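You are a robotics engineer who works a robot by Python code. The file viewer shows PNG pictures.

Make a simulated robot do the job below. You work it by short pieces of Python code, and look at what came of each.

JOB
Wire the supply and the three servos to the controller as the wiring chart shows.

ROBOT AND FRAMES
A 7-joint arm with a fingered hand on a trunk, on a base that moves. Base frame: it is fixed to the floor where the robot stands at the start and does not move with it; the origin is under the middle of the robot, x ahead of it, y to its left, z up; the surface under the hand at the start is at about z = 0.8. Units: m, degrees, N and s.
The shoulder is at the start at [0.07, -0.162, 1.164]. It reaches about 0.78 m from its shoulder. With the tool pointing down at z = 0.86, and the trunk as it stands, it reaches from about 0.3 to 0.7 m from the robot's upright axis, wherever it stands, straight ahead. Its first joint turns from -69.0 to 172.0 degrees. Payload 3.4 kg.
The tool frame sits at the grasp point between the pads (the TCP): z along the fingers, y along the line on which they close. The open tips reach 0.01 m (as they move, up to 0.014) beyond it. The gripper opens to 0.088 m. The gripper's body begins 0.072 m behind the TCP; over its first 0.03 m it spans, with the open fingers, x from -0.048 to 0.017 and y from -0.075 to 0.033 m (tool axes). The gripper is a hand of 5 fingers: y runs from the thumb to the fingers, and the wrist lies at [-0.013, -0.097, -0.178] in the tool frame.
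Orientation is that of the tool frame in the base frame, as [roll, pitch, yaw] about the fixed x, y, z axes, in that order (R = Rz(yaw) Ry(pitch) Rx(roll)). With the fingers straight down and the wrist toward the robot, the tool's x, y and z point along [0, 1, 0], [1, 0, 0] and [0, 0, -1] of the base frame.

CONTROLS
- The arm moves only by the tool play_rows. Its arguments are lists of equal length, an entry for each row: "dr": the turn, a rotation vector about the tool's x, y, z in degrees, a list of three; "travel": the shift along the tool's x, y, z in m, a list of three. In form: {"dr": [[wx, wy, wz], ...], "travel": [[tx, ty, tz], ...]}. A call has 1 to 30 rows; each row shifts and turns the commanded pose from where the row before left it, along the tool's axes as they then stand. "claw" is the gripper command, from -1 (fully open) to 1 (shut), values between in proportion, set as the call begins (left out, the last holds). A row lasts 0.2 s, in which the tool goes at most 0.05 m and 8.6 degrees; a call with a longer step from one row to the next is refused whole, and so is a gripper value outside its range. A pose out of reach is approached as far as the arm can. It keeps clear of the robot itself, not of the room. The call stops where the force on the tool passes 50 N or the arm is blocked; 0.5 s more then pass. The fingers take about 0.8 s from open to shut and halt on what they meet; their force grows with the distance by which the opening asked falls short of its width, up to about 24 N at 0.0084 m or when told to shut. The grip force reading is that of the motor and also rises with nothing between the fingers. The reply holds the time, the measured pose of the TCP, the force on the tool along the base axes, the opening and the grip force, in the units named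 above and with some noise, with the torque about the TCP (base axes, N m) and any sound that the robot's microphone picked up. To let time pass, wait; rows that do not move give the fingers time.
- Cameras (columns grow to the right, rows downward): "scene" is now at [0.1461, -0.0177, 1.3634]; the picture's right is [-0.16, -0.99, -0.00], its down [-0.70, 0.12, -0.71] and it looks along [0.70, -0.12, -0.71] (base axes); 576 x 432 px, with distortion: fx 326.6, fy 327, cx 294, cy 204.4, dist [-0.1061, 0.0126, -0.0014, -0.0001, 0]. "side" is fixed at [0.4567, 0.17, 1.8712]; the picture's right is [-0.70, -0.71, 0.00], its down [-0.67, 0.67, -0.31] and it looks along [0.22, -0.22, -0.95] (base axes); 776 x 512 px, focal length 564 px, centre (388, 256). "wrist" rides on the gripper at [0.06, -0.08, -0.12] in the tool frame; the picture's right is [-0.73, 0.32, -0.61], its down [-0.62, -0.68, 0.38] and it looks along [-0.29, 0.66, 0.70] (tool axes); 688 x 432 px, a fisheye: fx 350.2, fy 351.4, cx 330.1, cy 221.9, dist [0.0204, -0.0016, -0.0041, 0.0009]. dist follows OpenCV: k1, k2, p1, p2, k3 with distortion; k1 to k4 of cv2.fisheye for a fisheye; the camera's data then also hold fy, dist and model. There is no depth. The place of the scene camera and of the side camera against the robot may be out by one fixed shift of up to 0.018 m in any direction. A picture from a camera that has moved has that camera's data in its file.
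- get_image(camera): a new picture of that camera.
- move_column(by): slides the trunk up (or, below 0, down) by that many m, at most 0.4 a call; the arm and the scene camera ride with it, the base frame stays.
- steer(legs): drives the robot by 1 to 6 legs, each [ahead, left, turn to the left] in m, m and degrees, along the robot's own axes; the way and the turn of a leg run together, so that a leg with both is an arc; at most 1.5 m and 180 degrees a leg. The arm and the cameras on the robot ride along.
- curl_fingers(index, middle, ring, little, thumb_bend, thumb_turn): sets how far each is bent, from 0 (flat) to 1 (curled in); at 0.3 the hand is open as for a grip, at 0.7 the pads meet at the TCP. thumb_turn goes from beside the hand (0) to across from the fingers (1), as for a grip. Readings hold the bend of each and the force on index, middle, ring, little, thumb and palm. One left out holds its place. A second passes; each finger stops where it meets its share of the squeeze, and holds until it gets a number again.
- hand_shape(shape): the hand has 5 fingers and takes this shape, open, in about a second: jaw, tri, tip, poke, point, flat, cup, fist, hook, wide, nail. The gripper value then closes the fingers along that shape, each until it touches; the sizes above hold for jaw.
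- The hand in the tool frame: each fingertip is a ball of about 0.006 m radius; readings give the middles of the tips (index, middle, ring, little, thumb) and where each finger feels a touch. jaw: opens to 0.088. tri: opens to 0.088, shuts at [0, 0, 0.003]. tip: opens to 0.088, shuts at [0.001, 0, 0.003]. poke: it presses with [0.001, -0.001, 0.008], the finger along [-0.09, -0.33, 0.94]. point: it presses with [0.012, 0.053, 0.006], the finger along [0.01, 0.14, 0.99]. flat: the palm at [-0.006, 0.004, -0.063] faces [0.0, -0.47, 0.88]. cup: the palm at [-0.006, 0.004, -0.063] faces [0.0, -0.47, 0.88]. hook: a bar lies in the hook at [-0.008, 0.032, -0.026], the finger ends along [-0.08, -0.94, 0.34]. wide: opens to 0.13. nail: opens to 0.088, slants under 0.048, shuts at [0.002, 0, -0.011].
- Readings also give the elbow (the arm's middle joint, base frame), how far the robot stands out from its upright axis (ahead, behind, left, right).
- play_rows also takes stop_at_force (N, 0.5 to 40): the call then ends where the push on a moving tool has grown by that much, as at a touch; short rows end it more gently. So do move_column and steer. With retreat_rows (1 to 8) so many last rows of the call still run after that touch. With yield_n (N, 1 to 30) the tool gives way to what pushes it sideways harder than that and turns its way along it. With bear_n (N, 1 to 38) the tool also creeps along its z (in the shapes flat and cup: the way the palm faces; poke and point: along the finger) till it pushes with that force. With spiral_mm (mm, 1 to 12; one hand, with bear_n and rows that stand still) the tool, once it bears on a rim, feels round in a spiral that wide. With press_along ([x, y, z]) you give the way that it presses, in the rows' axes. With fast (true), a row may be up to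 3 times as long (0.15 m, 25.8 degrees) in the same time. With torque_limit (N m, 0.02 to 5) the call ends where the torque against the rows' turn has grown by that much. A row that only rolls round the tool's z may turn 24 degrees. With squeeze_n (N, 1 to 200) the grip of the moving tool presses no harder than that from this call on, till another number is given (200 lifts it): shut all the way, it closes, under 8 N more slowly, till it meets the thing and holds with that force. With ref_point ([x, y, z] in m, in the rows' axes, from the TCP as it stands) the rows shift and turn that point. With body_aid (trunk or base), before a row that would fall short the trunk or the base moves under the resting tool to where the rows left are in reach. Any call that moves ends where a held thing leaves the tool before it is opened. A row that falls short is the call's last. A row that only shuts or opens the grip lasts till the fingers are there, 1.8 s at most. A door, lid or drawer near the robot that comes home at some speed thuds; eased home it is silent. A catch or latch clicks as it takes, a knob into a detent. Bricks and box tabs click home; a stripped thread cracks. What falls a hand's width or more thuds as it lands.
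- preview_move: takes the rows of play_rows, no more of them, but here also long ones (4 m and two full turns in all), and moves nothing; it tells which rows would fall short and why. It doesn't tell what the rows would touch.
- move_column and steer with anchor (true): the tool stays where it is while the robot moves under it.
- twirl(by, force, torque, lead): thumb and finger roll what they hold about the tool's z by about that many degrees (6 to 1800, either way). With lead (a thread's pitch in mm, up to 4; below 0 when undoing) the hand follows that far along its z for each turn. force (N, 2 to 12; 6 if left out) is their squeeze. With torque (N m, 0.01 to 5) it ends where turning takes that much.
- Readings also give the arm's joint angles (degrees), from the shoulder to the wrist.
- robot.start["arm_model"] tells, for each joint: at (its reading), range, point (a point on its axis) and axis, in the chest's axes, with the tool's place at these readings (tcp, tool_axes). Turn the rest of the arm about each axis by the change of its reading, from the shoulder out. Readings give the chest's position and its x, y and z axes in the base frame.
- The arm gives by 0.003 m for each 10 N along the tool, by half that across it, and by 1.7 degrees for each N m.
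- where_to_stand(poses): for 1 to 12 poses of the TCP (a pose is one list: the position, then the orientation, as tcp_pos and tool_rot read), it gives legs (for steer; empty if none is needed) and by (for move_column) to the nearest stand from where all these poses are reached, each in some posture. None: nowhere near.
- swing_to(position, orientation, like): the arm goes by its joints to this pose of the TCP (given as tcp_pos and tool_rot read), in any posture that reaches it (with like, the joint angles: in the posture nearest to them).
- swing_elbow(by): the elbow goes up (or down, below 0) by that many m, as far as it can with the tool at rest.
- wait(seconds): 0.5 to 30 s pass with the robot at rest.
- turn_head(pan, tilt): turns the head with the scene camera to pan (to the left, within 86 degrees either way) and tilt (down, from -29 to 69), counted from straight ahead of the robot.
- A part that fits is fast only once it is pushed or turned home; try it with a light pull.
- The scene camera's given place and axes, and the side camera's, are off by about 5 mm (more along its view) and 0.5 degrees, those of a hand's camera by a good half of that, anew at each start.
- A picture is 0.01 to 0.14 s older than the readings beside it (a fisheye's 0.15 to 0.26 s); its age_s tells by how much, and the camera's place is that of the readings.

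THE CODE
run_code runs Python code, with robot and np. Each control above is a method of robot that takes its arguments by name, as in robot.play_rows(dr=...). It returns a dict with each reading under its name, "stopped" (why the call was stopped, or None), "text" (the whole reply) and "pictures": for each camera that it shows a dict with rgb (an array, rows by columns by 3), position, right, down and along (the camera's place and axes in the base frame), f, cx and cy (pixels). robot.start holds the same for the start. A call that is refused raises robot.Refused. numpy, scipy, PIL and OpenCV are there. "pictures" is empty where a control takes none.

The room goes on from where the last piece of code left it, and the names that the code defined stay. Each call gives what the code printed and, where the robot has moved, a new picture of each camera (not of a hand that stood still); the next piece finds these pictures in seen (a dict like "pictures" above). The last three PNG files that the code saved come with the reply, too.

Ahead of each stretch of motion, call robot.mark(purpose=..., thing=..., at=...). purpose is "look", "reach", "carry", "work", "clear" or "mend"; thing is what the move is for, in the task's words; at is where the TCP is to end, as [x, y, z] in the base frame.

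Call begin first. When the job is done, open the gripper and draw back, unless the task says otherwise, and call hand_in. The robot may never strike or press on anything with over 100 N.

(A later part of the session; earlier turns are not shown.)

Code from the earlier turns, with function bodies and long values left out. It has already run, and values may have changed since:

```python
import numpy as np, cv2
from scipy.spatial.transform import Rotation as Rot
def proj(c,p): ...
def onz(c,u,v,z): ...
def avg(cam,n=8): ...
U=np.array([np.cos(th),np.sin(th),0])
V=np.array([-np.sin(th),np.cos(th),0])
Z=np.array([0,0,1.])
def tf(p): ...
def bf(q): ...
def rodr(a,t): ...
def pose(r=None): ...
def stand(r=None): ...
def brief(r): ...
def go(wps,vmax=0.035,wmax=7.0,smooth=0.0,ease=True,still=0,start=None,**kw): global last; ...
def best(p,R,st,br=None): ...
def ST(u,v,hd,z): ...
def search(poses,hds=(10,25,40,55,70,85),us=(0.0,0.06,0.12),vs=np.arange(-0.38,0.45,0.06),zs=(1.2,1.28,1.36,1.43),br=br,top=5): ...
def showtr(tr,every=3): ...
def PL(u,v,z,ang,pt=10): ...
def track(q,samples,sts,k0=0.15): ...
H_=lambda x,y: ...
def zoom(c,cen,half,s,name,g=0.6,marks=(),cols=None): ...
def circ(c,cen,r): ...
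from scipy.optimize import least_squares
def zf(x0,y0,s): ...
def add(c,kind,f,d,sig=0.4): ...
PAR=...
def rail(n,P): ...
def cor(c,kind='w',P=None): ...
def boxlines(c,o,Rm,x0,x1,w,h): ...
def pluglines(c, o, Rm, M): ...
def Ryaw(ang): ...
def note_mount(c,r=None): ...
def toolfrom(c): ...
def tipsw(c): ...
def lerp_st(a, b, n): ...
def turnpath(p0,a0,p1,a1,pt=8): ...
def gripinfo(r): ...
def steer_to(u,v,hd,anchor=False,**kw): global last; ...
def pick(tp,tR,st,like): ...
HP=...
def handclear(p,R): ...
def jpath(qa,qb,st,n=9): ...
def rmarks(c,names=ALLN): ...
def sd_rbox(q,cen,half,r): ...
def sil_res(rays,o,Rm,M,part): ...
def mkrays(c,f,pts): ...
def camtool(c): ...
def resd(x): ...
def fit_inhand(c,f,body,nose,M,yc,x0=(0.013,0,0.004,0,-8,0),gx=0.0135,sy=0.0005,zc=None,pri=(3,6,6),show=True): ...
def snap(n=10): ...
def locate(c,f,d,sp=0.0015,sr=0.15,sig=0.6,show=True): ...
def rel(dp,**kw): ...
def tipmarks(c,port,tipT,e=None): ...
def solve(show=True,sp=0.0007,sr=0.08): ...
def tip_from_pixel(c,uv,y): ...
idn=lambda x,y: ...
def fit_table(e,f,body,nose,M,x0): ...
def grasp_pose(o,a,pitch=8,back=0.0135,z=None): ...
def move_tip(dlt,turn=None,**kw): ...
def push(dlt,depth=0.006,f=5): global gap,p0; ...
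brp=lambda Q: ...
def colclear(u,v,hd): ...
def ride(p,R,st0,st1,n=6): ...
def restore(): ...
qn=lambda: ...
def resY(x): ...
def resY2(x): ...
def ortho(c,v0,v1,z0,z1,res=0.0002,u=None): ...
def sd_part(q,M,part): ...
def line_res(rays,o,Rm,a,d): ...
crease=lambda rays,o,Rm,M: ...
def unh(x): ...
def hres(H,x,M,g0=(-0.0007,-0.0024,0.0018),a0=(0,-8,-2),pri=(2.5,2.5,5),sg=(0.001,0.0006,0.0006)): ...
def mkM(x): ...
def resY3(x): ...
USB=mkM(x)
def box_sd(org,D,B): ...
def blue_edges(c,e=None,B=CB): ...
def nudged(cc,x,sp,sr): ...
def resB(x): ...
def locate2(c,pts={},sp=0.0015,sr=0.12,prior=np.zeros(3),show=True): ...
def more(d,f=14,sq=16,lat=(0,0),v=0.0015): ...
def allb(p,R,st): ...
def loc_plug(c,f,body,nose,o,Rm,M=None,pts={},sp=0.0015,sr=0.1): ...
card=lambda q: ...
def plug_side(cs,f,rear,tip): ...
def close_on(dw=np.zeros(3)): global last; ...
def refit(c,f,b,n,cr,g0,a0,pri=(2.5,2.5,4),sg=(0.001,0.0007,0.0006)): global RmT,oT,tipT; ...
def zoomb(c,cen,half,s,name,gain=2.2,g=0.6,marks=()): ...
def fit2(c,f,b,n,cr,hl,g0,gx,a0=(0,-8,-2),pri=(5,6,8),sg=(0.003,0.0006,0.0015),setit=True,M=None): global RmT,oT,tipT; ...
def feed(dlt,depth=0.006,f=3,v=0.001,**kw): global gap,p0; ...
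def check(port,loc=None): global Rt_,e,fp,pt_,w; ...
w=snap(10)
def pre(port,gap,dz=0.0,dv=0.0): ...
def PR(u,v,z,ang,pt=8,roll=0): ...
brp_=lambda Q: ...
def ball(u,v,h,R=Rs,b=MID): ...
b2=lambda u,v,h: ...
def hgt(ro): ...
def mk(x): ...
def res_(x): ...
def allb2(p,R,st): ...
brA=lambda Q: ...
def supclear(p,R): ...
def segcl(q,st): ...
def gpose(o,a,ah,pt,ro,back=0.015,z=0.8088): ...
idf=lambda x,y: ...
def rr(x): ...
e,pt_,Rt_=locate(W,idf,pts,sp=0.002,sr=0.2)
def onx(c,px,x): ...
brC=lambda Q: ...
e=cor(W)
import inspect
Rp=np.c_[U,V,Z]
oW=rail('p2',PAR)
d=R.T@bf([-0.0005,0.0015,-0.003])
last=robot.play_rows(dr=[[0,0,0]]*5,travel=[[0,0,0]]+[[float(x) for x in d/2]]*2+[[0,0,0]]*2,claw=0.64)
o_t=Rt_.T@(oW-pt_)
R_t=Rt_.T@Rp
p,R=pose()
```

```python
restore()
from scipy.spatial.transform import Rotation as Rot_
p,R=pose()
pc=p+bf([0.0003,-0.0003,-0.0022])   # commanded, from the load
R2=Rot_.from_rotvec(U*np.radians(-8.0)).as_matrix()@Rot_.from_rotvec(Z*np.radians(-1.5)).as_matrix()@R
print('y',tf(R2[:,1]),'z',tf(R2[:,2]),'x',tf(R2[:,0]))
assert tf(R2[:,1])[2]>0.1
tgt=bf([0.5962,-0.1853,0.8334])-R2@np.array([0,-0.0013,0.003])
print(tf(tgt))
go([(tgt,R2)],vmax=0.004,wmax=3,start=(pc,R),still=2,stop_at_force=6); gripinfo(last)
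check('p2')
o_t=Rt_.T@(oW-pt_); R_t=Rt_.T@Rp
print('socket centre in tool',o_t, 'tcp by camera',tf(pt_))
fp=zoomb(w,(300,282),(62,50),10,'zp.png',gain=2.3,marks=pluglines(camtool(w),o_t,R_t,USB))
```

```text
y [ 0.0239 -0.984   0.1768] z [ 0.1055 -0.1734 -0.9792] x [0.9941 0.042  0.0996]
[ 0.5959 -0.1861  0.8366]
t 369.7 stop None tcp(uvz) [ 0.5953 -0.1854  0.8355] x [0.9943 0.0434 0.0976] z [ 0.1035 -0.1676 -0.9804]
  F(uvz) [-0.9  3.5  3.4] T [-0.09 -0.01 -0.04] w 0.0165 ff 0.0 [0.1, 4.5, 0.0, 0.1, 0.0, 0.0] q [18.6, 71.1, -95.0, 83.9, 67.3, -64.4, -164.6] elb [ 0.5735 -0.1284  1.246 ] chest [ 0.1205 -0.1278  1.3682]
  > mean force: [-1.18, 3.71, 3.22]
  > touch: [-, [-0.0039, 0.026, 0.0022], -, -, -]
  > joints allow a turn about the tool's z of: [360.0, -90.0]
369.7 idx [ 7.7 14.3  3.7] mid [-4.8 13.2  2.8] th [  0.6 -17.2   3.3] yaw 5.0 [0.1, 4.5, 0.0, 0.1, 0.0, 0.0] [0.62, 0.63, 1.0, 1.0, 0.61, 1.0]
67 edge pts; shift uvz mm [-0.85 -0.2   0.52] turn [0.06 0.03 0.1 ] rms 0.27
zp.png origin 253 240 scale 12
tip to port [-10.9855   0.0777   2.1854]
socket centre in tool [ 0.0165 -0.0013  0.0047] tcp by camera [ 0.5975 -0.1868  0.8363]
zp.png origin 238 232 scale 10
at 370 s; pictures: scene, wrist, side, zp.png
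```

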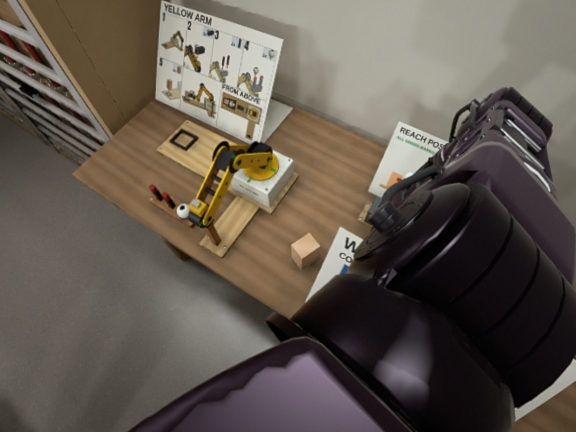

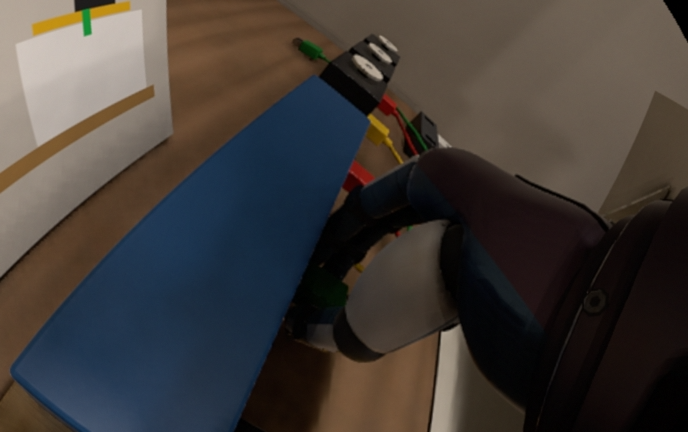

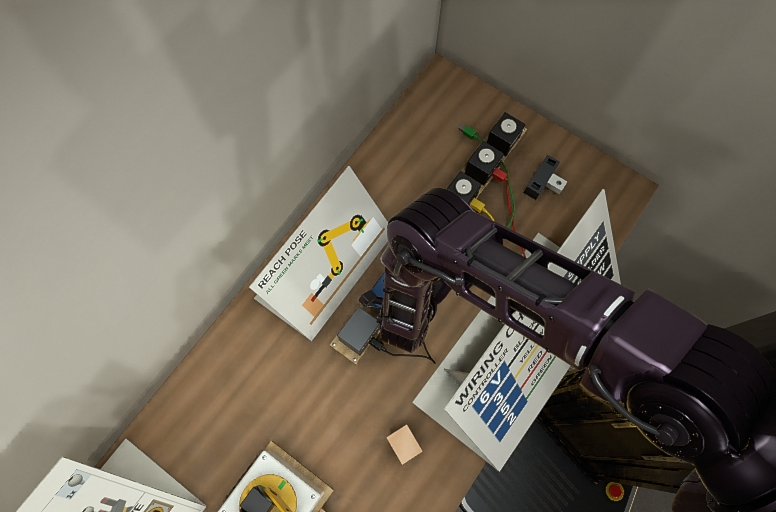

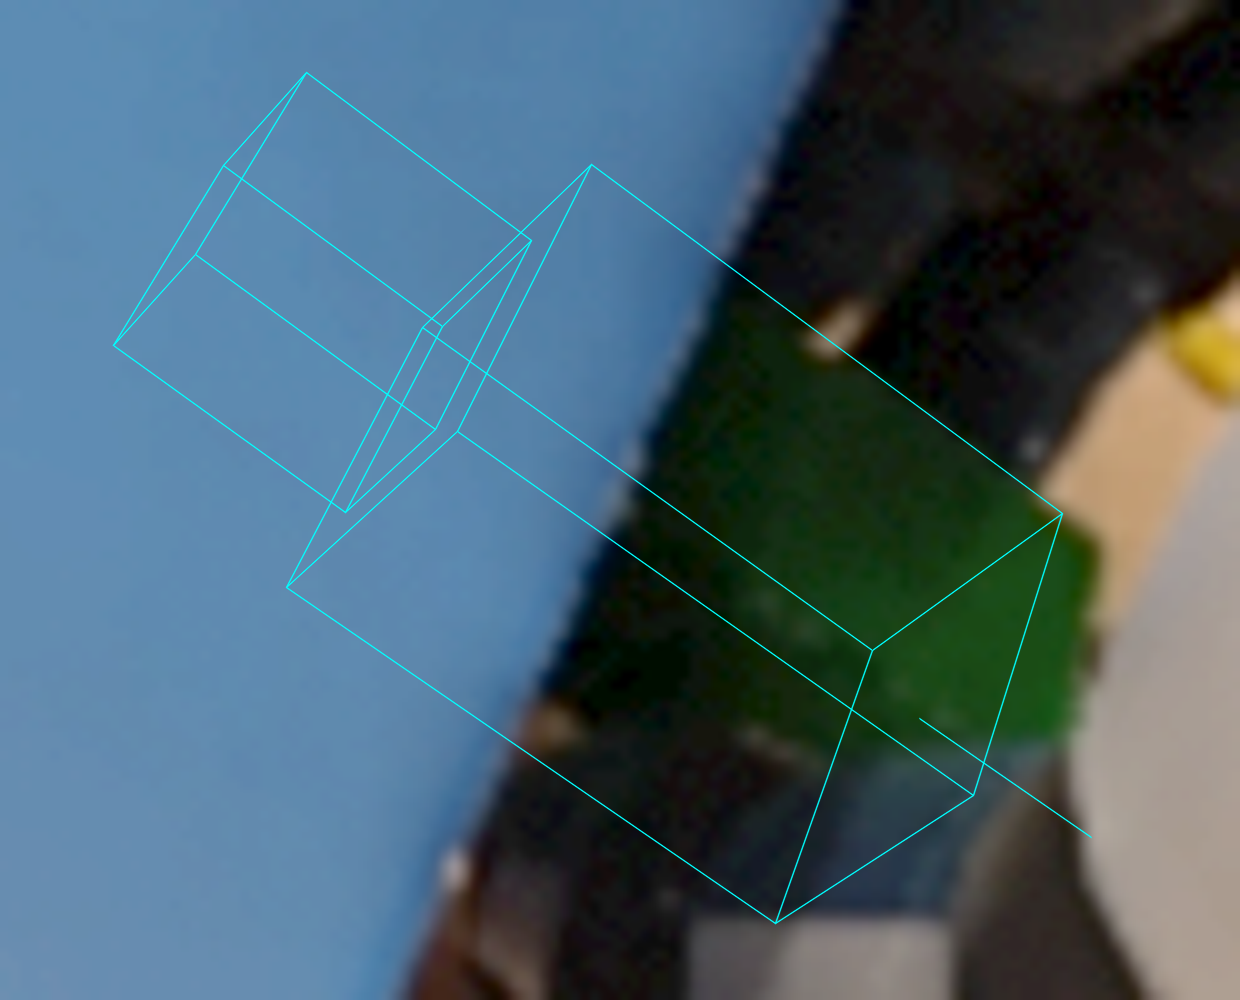

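```python
restore()
p,R=pose()
robot.mark(purpose='work',thing='green plug into controller port 2',at=[float(x) for x in p+bf([0.003,0,0.0005])])
d=R.T@bf([-0.001,0.0004,0.0008])
last=robot.play_rows(dr=[[0,0,0]]*4,travel=[[float(x) for x in d]]+[[0,0,0]]*3,claw=1,squeeze_n=20); brief(last); gripinfo(last)
F=tf(np.array(last['wrist_force']))
if abs(F[1])<5 and abs(F[2])<5:
    more(0.008,19,22,v=0.001)
    print([l for l in last['text'].split('\n') if 'heard' in l])
check('p2')
o_t=Rt_.T@(oW-pt_); R_t=Rt_.T@Rp
print('socket centre in tool',o_t, 'tcp by camera',tf(pt_))
fp=zoomb(w,(300,282),(62,50),10,'zp.png',gain=2.3,marks=pluglines(camtool(w),o_t,R_t,USB))
```

```text
t 371.0 stop None tcp(uvz) [ 0.5969 -0.1876  0.8372] x [0.9941 0.0434 0.0993] z [ 0.1055 -0.1761 -0.9787]
  F(uvz) [-1.4 -0.6  0.7] T [ 0.02 -0.03 -0.07] w 0.0052 ff 19.7 [12.4, 13.1, 0.0, 0.0, 22.2, 0.0] q [18.6, 70.9, -95.1, 83.8, 67.2, -65.0, -164.2] elb [ 0.5738 -0.1257  1.2471] chest [ 0.1207 -0.129   1.3699]
  > mean force: [0.54, 0.2, 2.06]
  > touch: [[0.0087, 0.0056, 0.0041], [-0.0044, 0.0064, 0.0029], -, -, [0.0001, -0.0104, 0.0025]]
  > joints allow a turn about the tool's z of: [360.0, -90.0]
371.0 idx [8.6 9.1 3.6] mid [-4.1  8.1  3.5] th [  0.9 -14.2   3.1] yaw 4.5 [12.4, 13.1, 0.0, 0.0, 22.2, 0.0] [0.66, 0.67, 0.98, 0.99, 0.64, 1.0]
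t 373.2 stop None tcp(uvz) [ 0.5991 -0.188   0.8378] x [0.9946 0.0399 0.0958] z [ 0.1014 -0.1766 -0.979 ]
  F(uvz) [-10.8  -2.    4.6] T [-0.1   0.03 -0.1 ] w 0.0064 ff 21.6 [13.0, 16.6, 0.0, 0.0, 21.7, 0.1] q [18.6, 70.8, -94.8, 82.1, 68.4, -64.6, -166.3] elb [ 0.5765 -0.1271  1.2457] chest [ 0.1176 -0.128   1.3692]
  > mean force: [-12.51, -4.16, 4.39]
  > touch: [[0.0065, 0.0062, 0.0032], [-0.0089, 0.0058, 0.0029], -, -, [-0.0019, -0.0097, 0.0034]]
  > joints allow a turn about the tool's z of: [360.0, -90.0]
373.2 idx [6.3 9.8 4.1] mid [-9.2  9.   4.2] th [ -2.1 -14.7   2.3] yaw 3.0 [13.0, 16.6, 0.0, 0.0, 21.7, 0.1] [0.66, 0.67, 1.0, 1.0, 0.63, 1.0]
tcp past the first touch mm 13.7
[]
55 edge pts; shift uvz mm [-2.21 -0.78  1.28] turn [ 0.12  0.05 -0.17] rms 0.57
zp.png origin 253 240 scale 12
tip to port [-11.9449   1.6358   1.6543]
socket centre in tool [ 0.0155 -0.0029  0.0049] tcp by camera [ 0.5985 -0.1881  0.8369]
zp.png origin 238 232 scale 10
at 373 s; pictures: scene, wrist, side, zp.png
```

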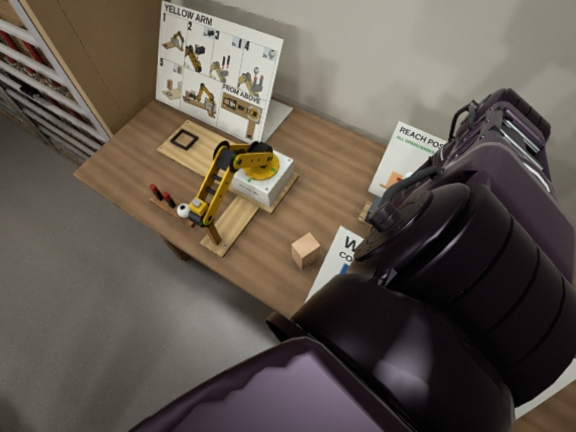

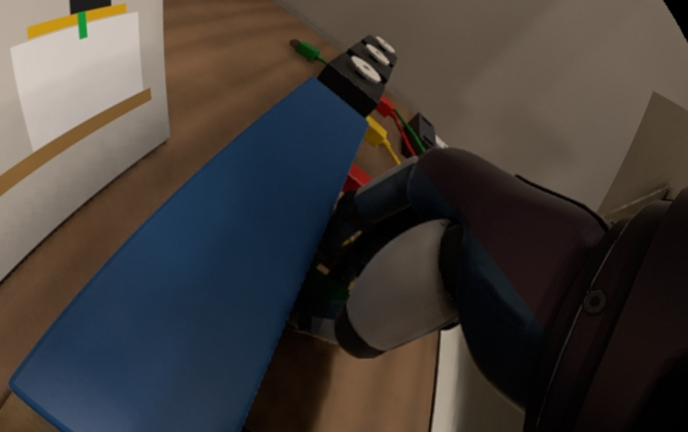

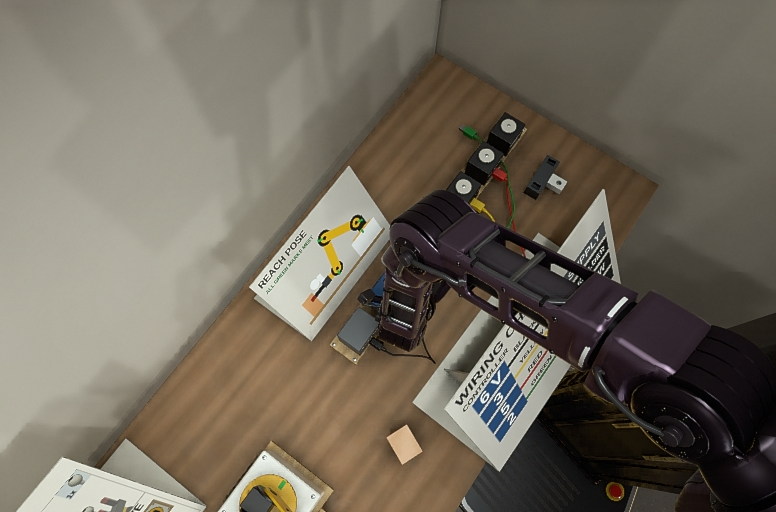

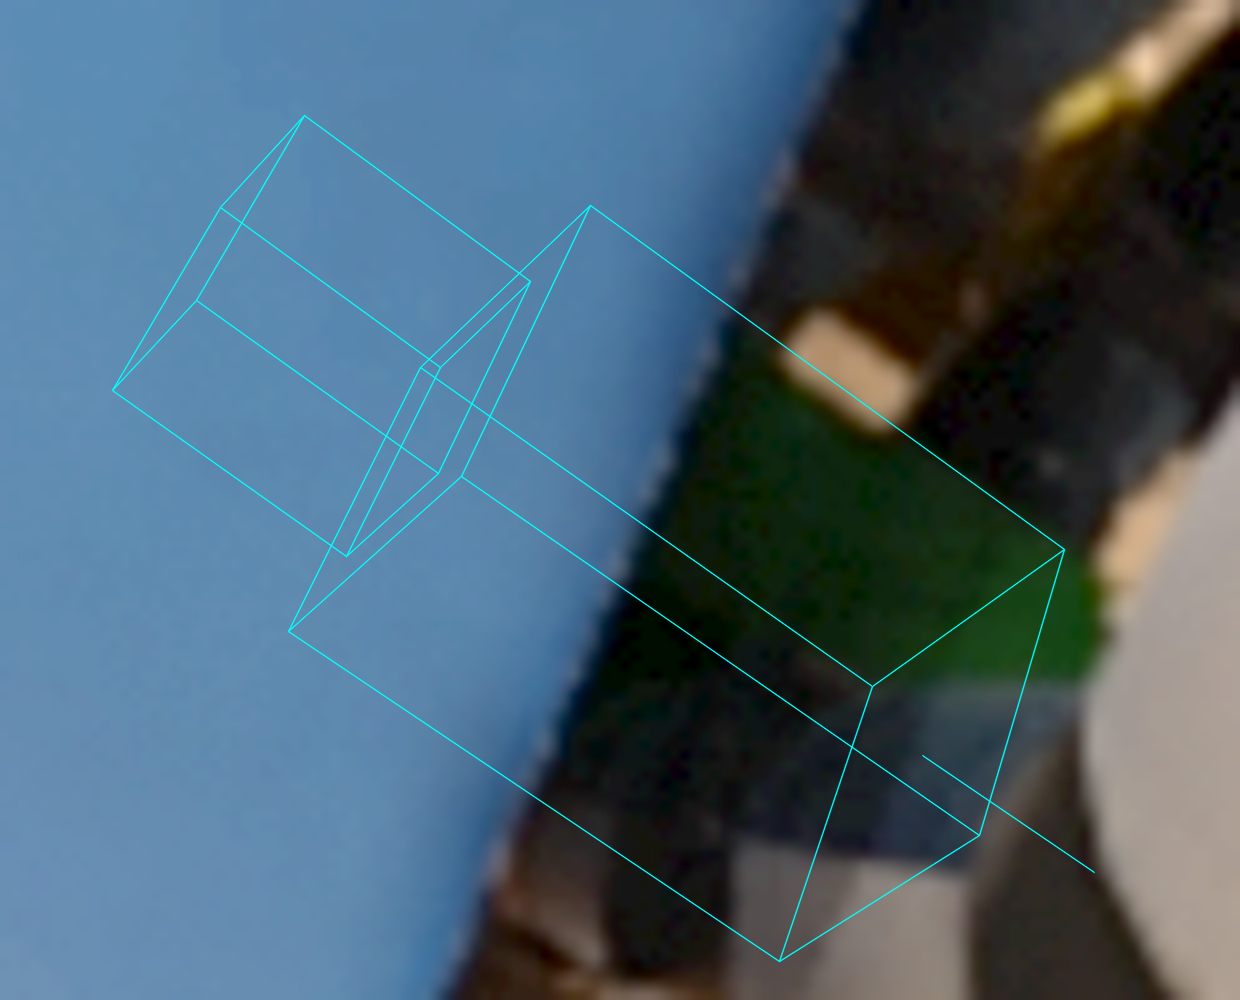

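```python
restore()
more(0.007,10,23,lat=(-0.0016,0.0012),v=0.001)
print([l for l in last['text'].split('\n') if 'heard' in l])
check('p2')
o_t=Rt_.T@(oW-pt_); R_t=Rt_.T@Rp
print('socket centre in tool',o_t, 'tcp by camera',tf(pt_))
fp=zoomb(w,(300,282),(62,50),10,'zp.png',gain=2.3,marks=pluglines(camtool(w),o_t,R_t,USB))
```

```text
t 375.4 stop None tcp(uvz) [ 0.602  -0.1882  0.8363] x [0.9947 0.0382 0.0958] z [ 0.1011 -0.1733 -0.9797]
  F(uvz) [-18.1  -0.7   0.6] T [-0.06 -0.09 -0.14] w 0.005 ff 22.9 [23.3, 16.4, 0.0, 0.1, 24.8, 0.1] q [18.5, 71.0, -94.7, 81.5, 68.8, -64.1, -167.3] elb [ 0.5744 -0.1248  1.2465] chest [ 0.1154 -0.1278  1.3688]
  > mean force: [-17.35, -3.66, 0.5]
  > touch: [[0.0072, 0.0058, 0.0039], [-0.0057, 0.0064, 0.0033], -, -, [-0.0014, -0.0095, 0.003]]
  > joints allow a turn about the tool's z of: [360.0, -90.0]
  > heard: snap
375.4 idx [6.2 7.4 3.9] mid [-5.3  9.2  3.7] th [ -2.1 -14.7   2.3] yaw -8.9 [23.3, 16.4, 0.0, 0.1, 24.8, 0.1] [0.67, 0.66, 1.0, 1.0, 0.63, 1.0]
tcp past the first touch mm 16.6
['heard: snap']
57 edge pts; shift uvz mm [-0.22  0.15  0.47] turn [0.06 0.02 0.1 ] rms 0.26
zp.png origin 253 240 scale 12
tip to port [-17.2541   2.3439   1.6578]
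socket centre in tool [ 0.0103 -0.0037  0.0042] tcp by camera [ 0.6038 -0.1889  0.8369]
zp.png origin 238 232 scale 10
at 375 s; pictures: scene, wrist, side, zp.png
```

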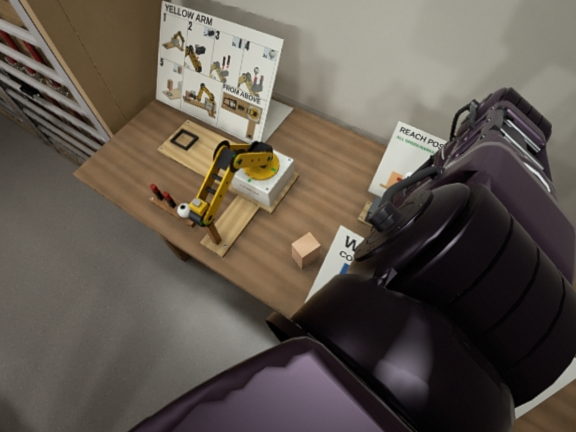

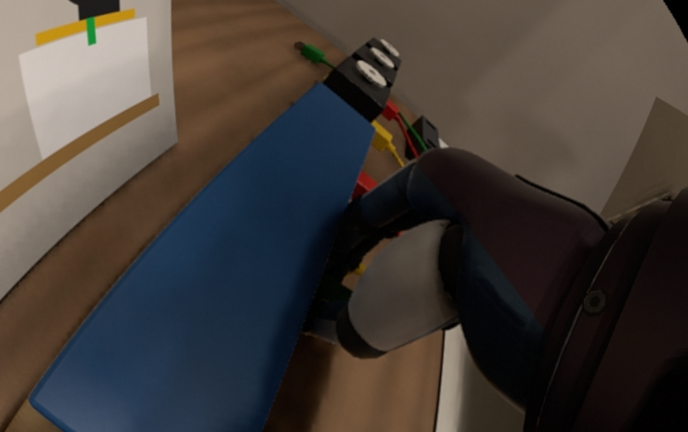

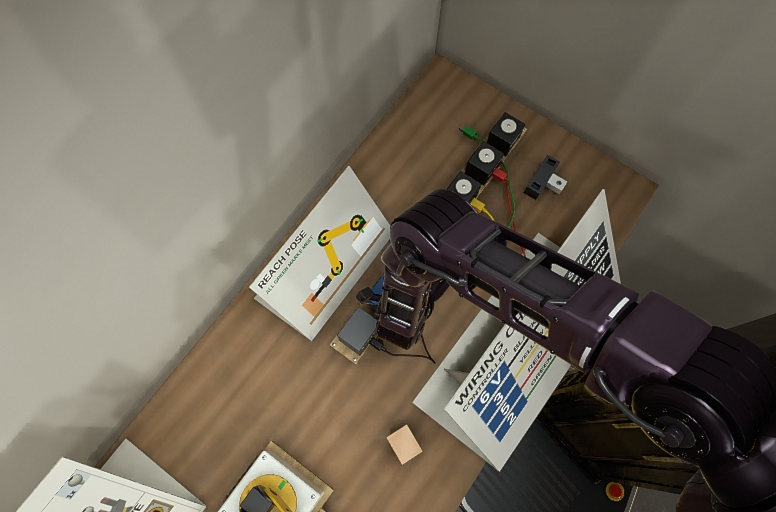

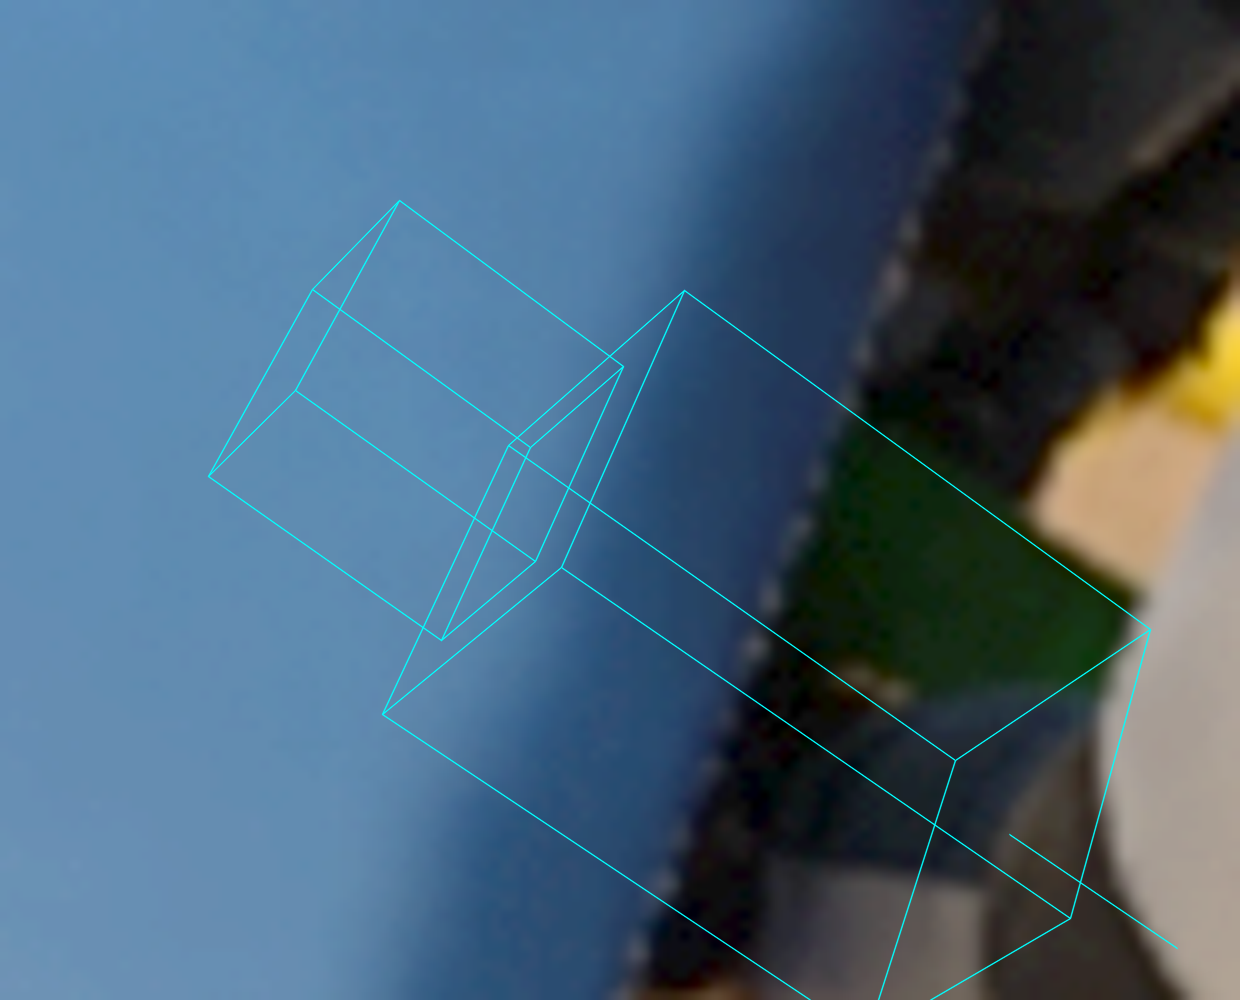

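```python
restore()
p,R=pose()
robot.mark(purpose='clear',thing='green plug in controller port 2',at=[float(x) for x in bf([0.598,-0.182,0.878])])
steps=[[-0.005,0.001,0],[-0.005,0.002,0.0005],[-0.002,0.001,0.002],[-0.001,0.001,0.005],[0,0.001,0.008],[0,0.001,0.012],[0,0,0.01],[0,0,0.004]]
tr=[[float(x) for x in R.T@bf(s_)] for s_ in steps]+[[0,0,0]]*2
last=robot.play_rows(dr=[[0,0,0]]*len(tr),travel=tr,claw=0.6); brief(last); gripinfo(last)
check('p2')
mk=[]
for nm in ('p2','p3','p5','psh','pel'):
    mk+=pluglines(camtool(w),Rt_.T@(rail(nm,PAR)-pt_),Rt_.T@Rp,USB)
print('tcp by camera',tf(pt_))
fp=zoomb(w,(320,220),(100,140),4,'zq.png',gain=2.0,marks=mk)
c2=proj(camtool(w),Rt_.T@(rail('p2',PAR)-0.013*U-pt_))
fp=zoomb(w,(int(c2[0]),int(c2[1])),(52,42),12,'zp.png',gain=2.3,marks=mk)
```

```text
t 377.5 stop None tcp(uvz) [ 0.5982 -0.1809  0.8786] x [0.9938 0.0469 0.1011] z [ 0.1077 -0.1739 -0.9788]
  F(uvz) [-0.1 -0.3  0.2] T [-0.02  0.   -0.01] w 0.017 ff 0.0 [0.1, 0.0, 0.1, 0.1, 0.1, 0.0] q [20.6, 78.1, -93.6, 94.0, 66.5, -69.3, -162.8] elb [ 0.5854 -0.1384  1.2847] chest [ 0.1203 -0.1296  1.3676]
  > mean force: [-0.34, -0.44, -0.35]
  > joints allow a turn about the tool's z of: [110.0, -70.0]
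377.5 idx [ 7.1 15.   3. ] mid [-7.2 15.5  2.6] th [  0.  -16.1   2.9] yaw -2.0 [0.1, 0.0, 0.1, 0.1, 0.1, 0.0] [0.62, 0.62, 0.95, 0.96, 0.63, 1.0]
62 edge pts; shift uvz mm [-0.3   0.36 -1.53] turn [0.08 0.01 0.14] rms 0.35
zp.png origin 253 240 scale 12
tip to port [-12.6373  -5.0037 -38.8624]
tcp by camera [ 0.5992 -0.1817  0.8772]
zq.png origin 220 80 scale 4
zp.png origin 217 273 scale 12
at 378 s; pictures: scene, wrist, side, zq.png, zp.png
```

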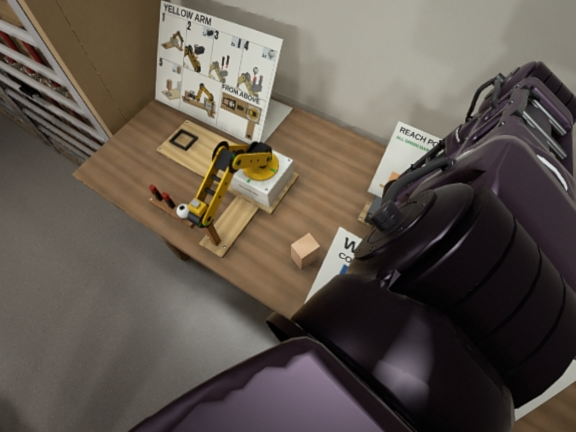

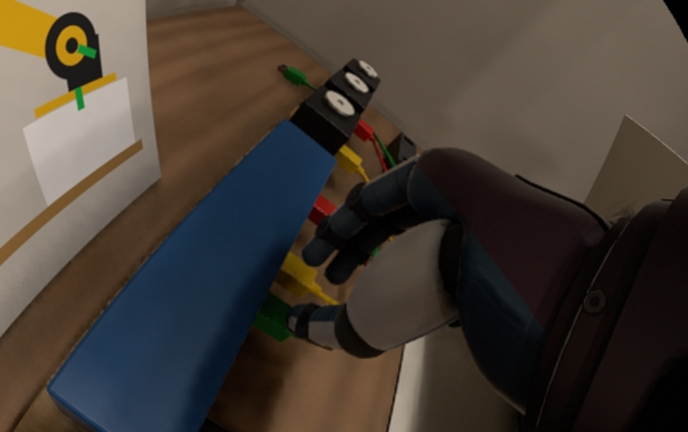

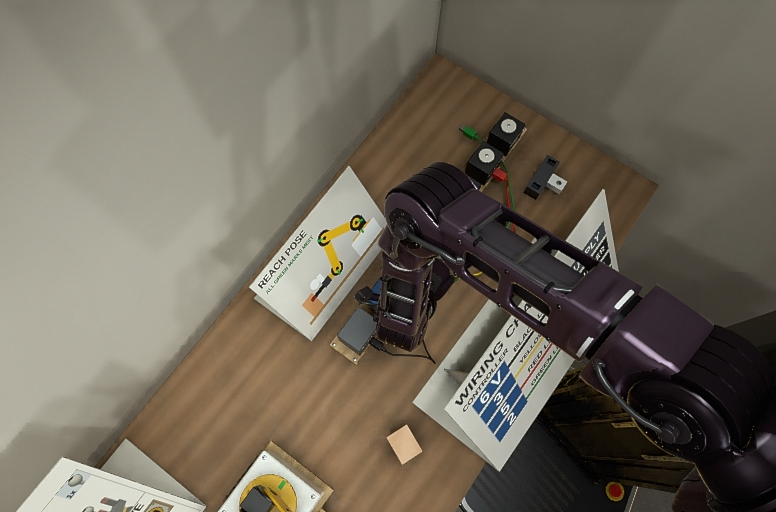

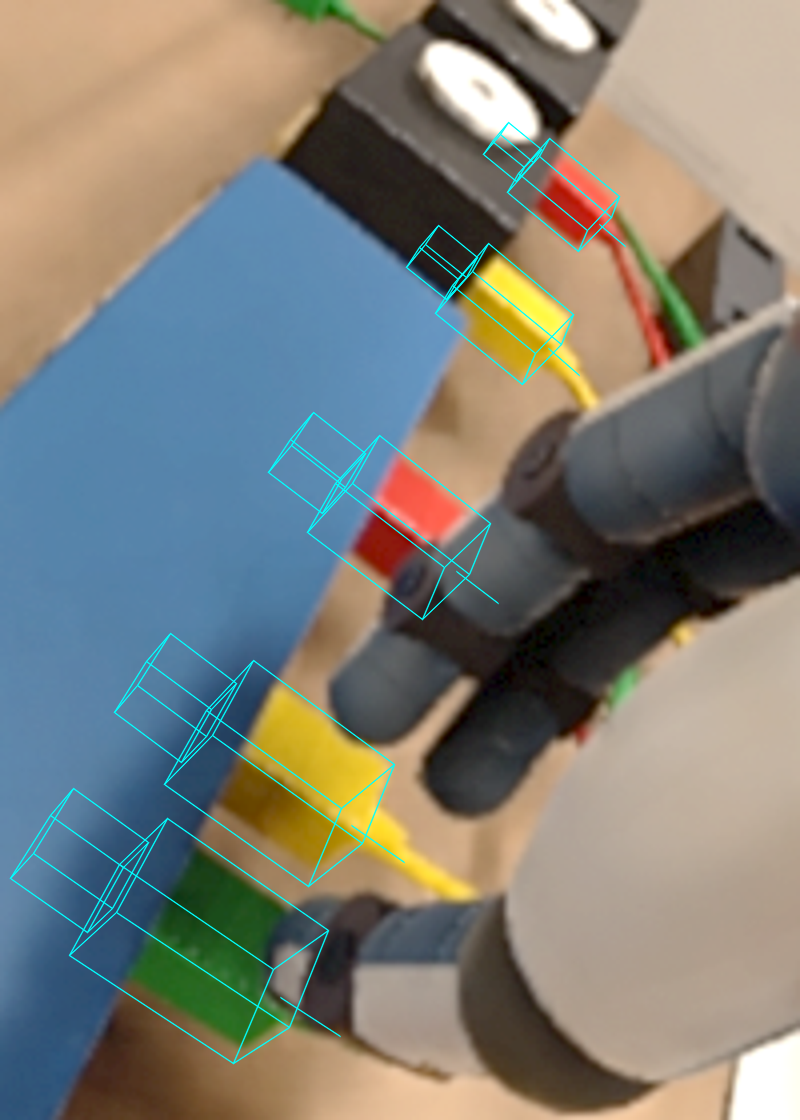

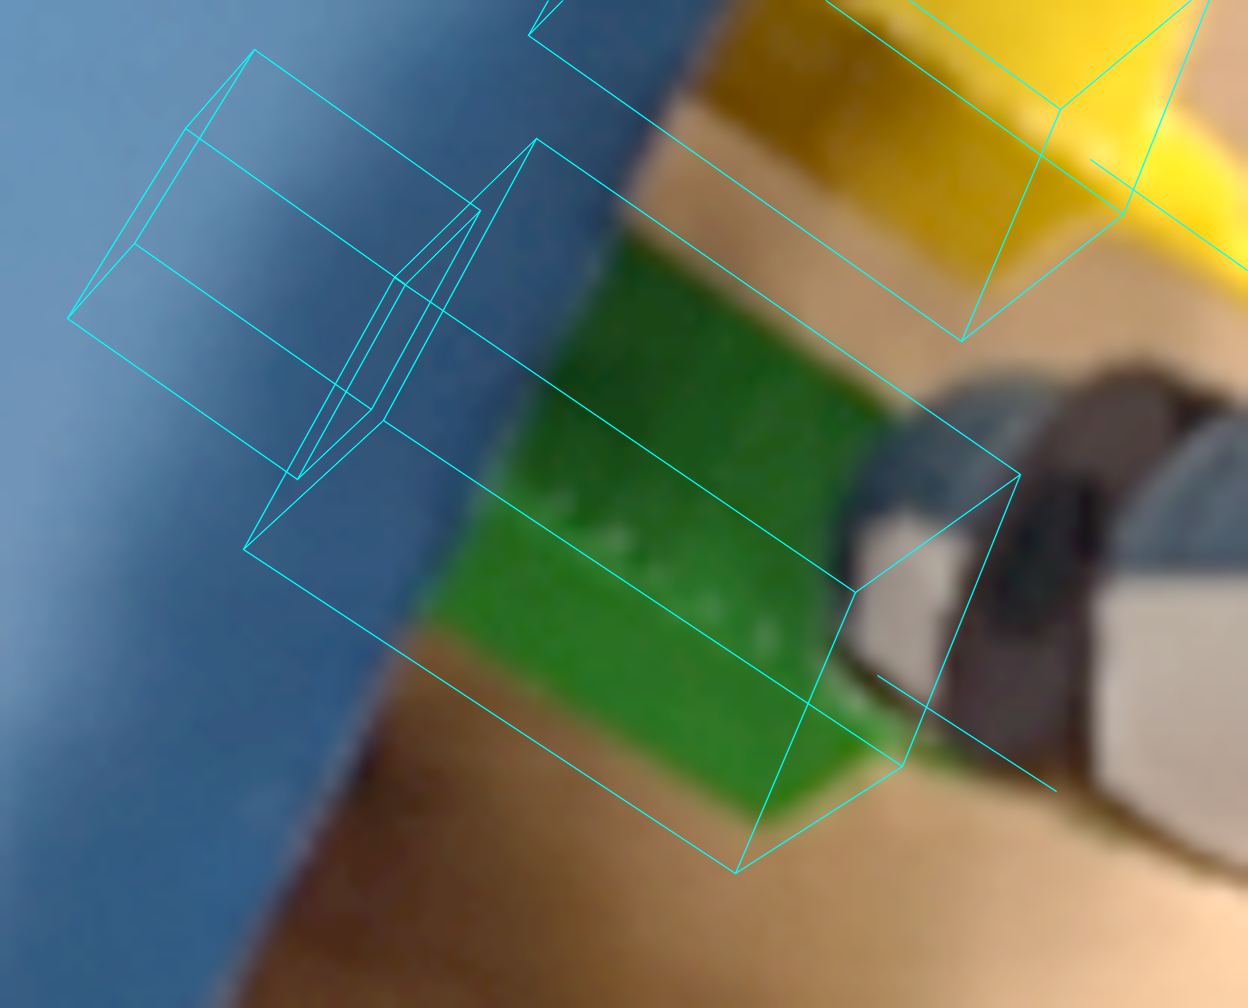

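```python
restore()
cs=cor(avg('side',8),'s') if True else None
fs=zoomb(cs,(495,165),(70,60),8,'zs.png',gain=1.4)
fw=zoomb(w,(300,82),(35,28),16,'zw.png',gain=1.8)
```

```text
zs.png origin 425 105 scale 8
zw.png origin 265 54 scale 16
at 378 s; pictures: zs.png, zw.png
```

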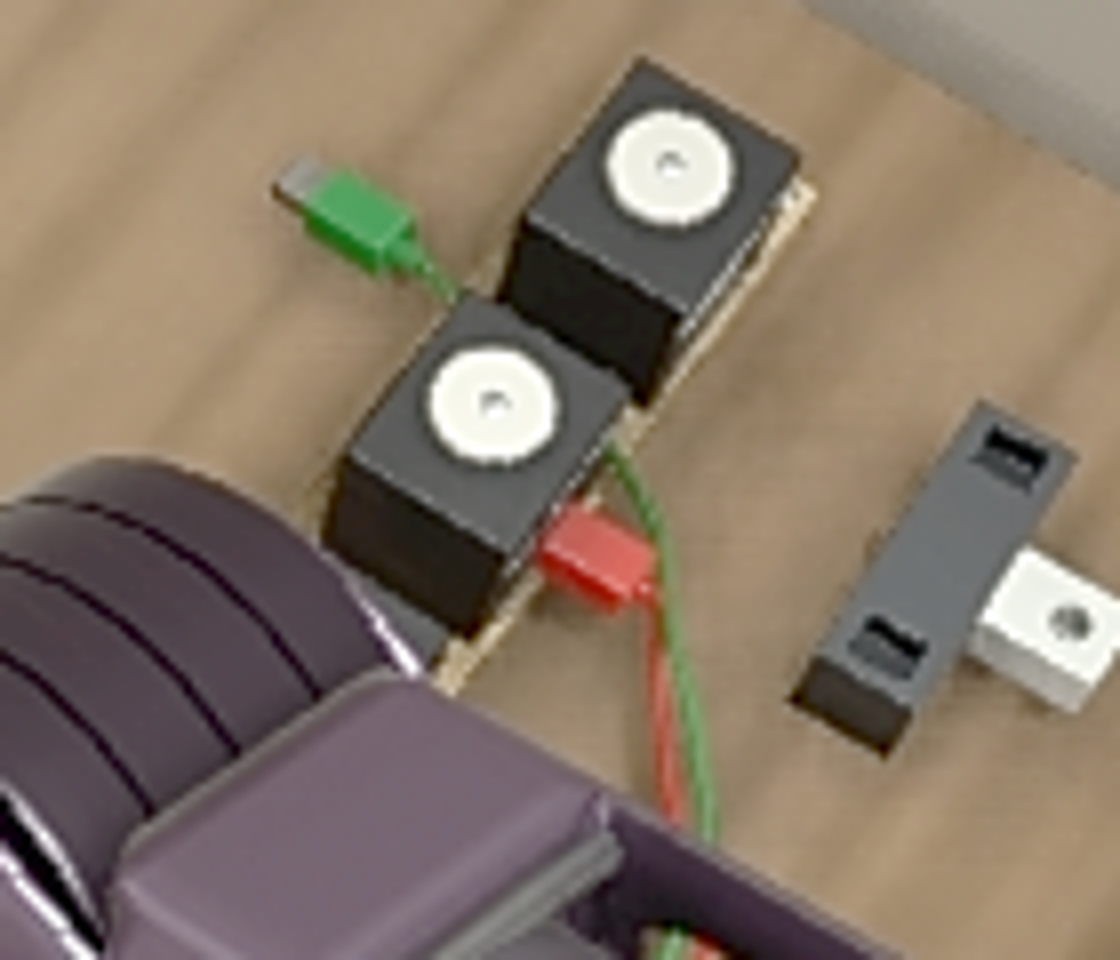

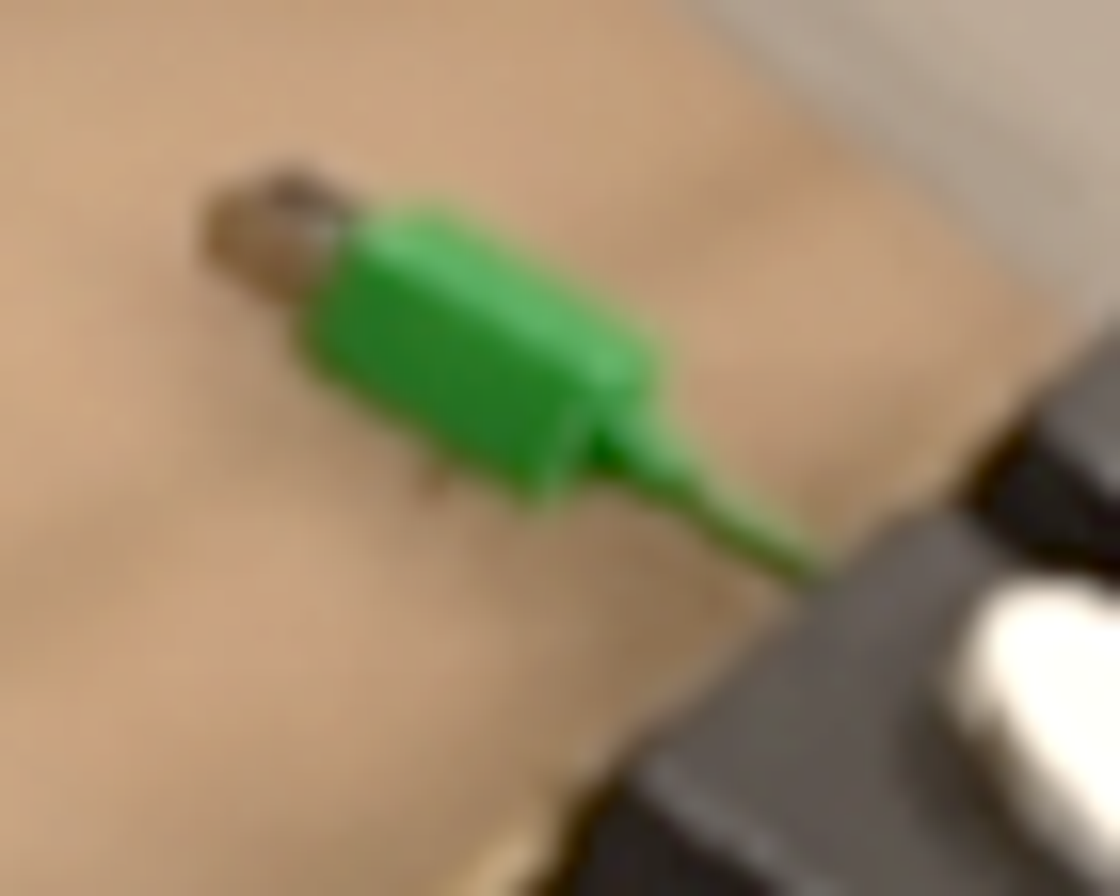

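```python
restore()
# side camera check against the servo corners
obs={'wr_TBR':(638,58),'wr_TFR':(803,160),'wr_TFL':(683,318),'wr_TBL':(522,216),'el_TBR':(466,290),'el_TFR':(628,393),'el_TFL':(505,562),'el_TBL':(345,458)}
ds=[]
for k,px in obs.items():
    P=rail(k,PAR); d=tf(onz(cs,*fs(*px),P[2])-P); ds.append(d); print(k,tf(P),d.round(4))
off=np.mean(ds,0); print('side offset',off)
cs2=dict(cs); cs2['position']=np.array(cs['position'])-bf(off)
Bs=mkrays(cs2,fs,[(350,170),(385,188),(413,210),(305,225),(340,252),(375,275)]); Ns=mkrays(cs2,fs,[(305,160),(325,168),(285,175),(275,190),(295,210)])
Bw=mkrays(e,fw,[(440,205),(550,278),(650,345),(300,335),(325,372),(430,440),(535,505),(375,215)]); Nw=mkrays(e,fw,[(295,165),(345,198),(240,178),(200,215),(205,255),(280,305)])
def pose6(x): return bf(x[:3]/1000),Ryaw(x[5])@Rot.from_euler('yx',[x[4],x[3]],degrees=True).as_matrix()
def rs(x):
    o,Rm=pose6(x); return np.r_[sil_res(Bs,o,Rm,USB,'b')/0.0007,sil_res(Ns,o,Rm,USB,'n')/0.0007,sil_res(Bw,o,Rm,USB,'b')/0.0005,sil_res(Nw,o,Rm,USB,'n')/0.0005,x[3]/8,x[4]/8]
s=least_squares(rs,[727,-510,809,0.01,0.01,8],jac='3-point'); print(s.x.round(1),np.sqrt(np.diag(np.linalg.pinv(s.jac.T@s.jac))).round(1),np.sqrt(np.mean(s.fun**2)))
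oA,RA=pose6(s.x)
o1,a1=fit_table(cs2,fs,[(350,170),(385,188),(413,210),(305,225),(340,252),(375,275)],[(305,160),(325,168),(285,175),(275,190),(295,210)],USB,(0.727,-0.51,8))
o2,a2=fit_table(e,fw,[(440,205),(550,278),(650,345),(300,335),(325,372),(430,440),(535,505),(375,215)],[(295,165),(345,198),(240,178),(200,215),(205,255),(280,305)],USB,(0.727,-0.51,8))
print(tf(HP.min(0)) if False else (HP.min(0),HP.max(0),HP.shape))
```

```text
wr_TBR [ 0.6625 -0.5669  0.8645] [0.001 0.001 0.   ]
wr_TFR [ 0.6148 -0.5669  0.8645] [-0.0006  0.0014  0.    ]
wr_TFL [ 0.6147 -0.5117  0.8645] [0.0002 0.0018 0.    ]
wr_TBL [ 0.6625 -0.5117  0.8645] [0.0004 0.0012 0.    ]
el_TBR [ 0.6624 -0.4852  0.8645] [0.0005 0.0006 0.    ]
el_TFR [ 0.6147 -0.4852  0.8645] [0.0003 0.0011 0.    ]
el_TFL [ 0.6146 -0.43    0.8645] [0.0001 0.0024 0.    ]
el_TBL [ 0.6624 -0.43    0.8645] [-0.0005  0.0018  0.    ]
side offset [0.0002 0.0014 0.    ]
[ 719.3 -520.1  805.8   28.6   10.5   -9.8] [0.3 0.4 0.3 1.8 1.5 2.4] 1.3470964276618536
front centre, angle [ 717.86 -518.55    0.51] rms 2.29
front centre, angle [ 719.67 -514.42   16.12] rms 3.06
(array([-0.048, -0.1  , -0.14 ]), array([0.08 , 0.04 , 0.009]), (22, 3))
at 378 s; pictures: none, as the robot has not moved
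```

```python
restore()
print(stand(), last['robot x, y, heading'])
posesA=[PL(0.704,-0.517,0.812,3,-8),PL(0.704,-0.517,0.90,3,-8),PL(0.63,-0.535,0.93,0,-4),PL(0.57,-0.539,0.836,0,0),PL(0.60,-0.539,0.836,0,8)]
res_=search(posesA,hds=(76,86,96),us=(0.1186,),vs=np.arange(-0.38,-0.17,0.04),zs=(1.25,1.31,1.37,1.43),br=brC,top=8)
for hd in (76,86,96): print(hd,colclear(0.1186,-0.3,hd))
```

```text
(0.1402, -0.1077, 85.9, 1.3676) [0.1382, -0.1063, 85.9]
76 0.07196098319135602
86 0.05421715127877155
96 0.03973001598744319
at 378 s; pictures: none, as the robot has not moved
```

```python
restore()
for hd in (55,70,86):
  for v0 in (-0.38,-0.3,-0.22):
    for zc in (1.2,1.28,1.36):
        st=ST(0.1186 if hd>60 else 0.13,v0,hd,zc)
        o=[]
        for p_,R_ in (posesA[0],posesA[1],posesA[3],posesA[4]):
            s_,b_=best(p_,R_,st,brC); o.append(f'{s_:5.2f}'+('' if b_ is None or s_<-7 else f'(cl{b_[1]} mg{b_[2]})'))
        print(hd,v0,zc,*o)
```

```text
55 -0.38 1.2 -8.00 -8.00  0.37(cl0.14 mg7)  0.48(cl0.127 mg10)
55 -0.38 1.28 -8.00 -8.00  0.00(cl0.099 mg0)  0.30(cl0.101 mg6)
55 -0.38 1.36 -8.00 -8.00  0.22(cl0.139 mg4)  0.49(cl0.144 mg10)
55 -0.3 1.2 -8.00 -8.00  0.53(cl0.137 mg11)  0.74(cl0.141 mg15)
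55 -0.3 1.28 -8.00 -8.00 -8.00 -8.00
55 -0.3 1.36 -8.00 -8.00  0.02(cl0.136 mg0)  0.37(cl0.14 mg7)
55 -0.22 1.2 -8.00 -8.00  0.54(cl0.134 mg11)  0.92(cl0.136 mg18)
55 -0.22 1.28 -8.00 -8.00 -8.00  0.08(cl0.133 mg2)
55 -0.22 1.36 -9.00 -8.00 -8.00  0.35(cl0.133 mg7)
70 -0.38 1.2 -8.00 -8.00  0.74(cl0.137 mg15)  0.98(cl0.143 mg20)
70 -0.38 1.28 -8.00 -8.00  0.07(cl0.138 mg1)  0.12(cl0.134 mg2)
70 -0.38 1.36 -8.00 -8.00  0.33(cl0.137 mg7)  0.72(cl0.142 mg14)
70 -0.3 1.2 -8.00 -8.00  0.91(cl0.136 mg18)  1.31(cl0.14 mg26)
70 -0.3 1.28 -8.00 -8.00  0.30(cl0.136 mg6)  0.67(cl0.14 mg13)
70 -0.3 1.36 -8.00 -8.00  0.34(cl0.134 mg7)  0.73(cl0.137 mg15)
70 -0.22 1.2 -8.00 -8.00  1.26(cl0.134 mg25)  1.60(cl0.137 mg32)
70 -0.22 1.28 -8.00 -8.00  0.42(cl0.131 mg8)  0.87(cl0.134 mg17)
70 -0.22 1.36 -9.00 -8.00  0.39(cl0.128 mg8)  0.94(cl0.131 mg19)
86 -0.38 1.2 -8.00 -8.00  1.22(cl0.136 mg24)  1.29(cl0.141 mg26)
86 -0.38 1.28 -8.00 -8.00  0.82(cl0.137 mg16)  1.36(cl0.142 mg27)
86 -0.38 1.36 -8.00 -8.00  0.82(cl0.135 mg16)  1.25(cl0.14 mg25)
86 -0.3 1.2 -8.00 -8.00  1.60(cl0.136 mg32)  1.67(cl0.141 mg33)
86 -0.3 1.28 -8.00 -8.00  0.96(cl0.135 mg19)  0.86(cl0.14 mg17)
86 -0.3 1.36 -9.00 -8.00  1.26(cl0.132 mg25)  1.70(cl0.135 mg35)
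86 -0.22 1.2 -8.00 -8.00  1.62(cl0.136 mg32)  1.69(cl0.135 mg35)
86 -0.22 1.28 -8.00 -8.00  1.62(cl0.133 mg32)  1.69(cl0.137 mg34)
86 -0.22 1.36 -9.00 -8.00  1.52(cl0.126 mg32)  1.59(cl0.13 mg40)
at 378 s; pictures: none, as the robot has not moved
```

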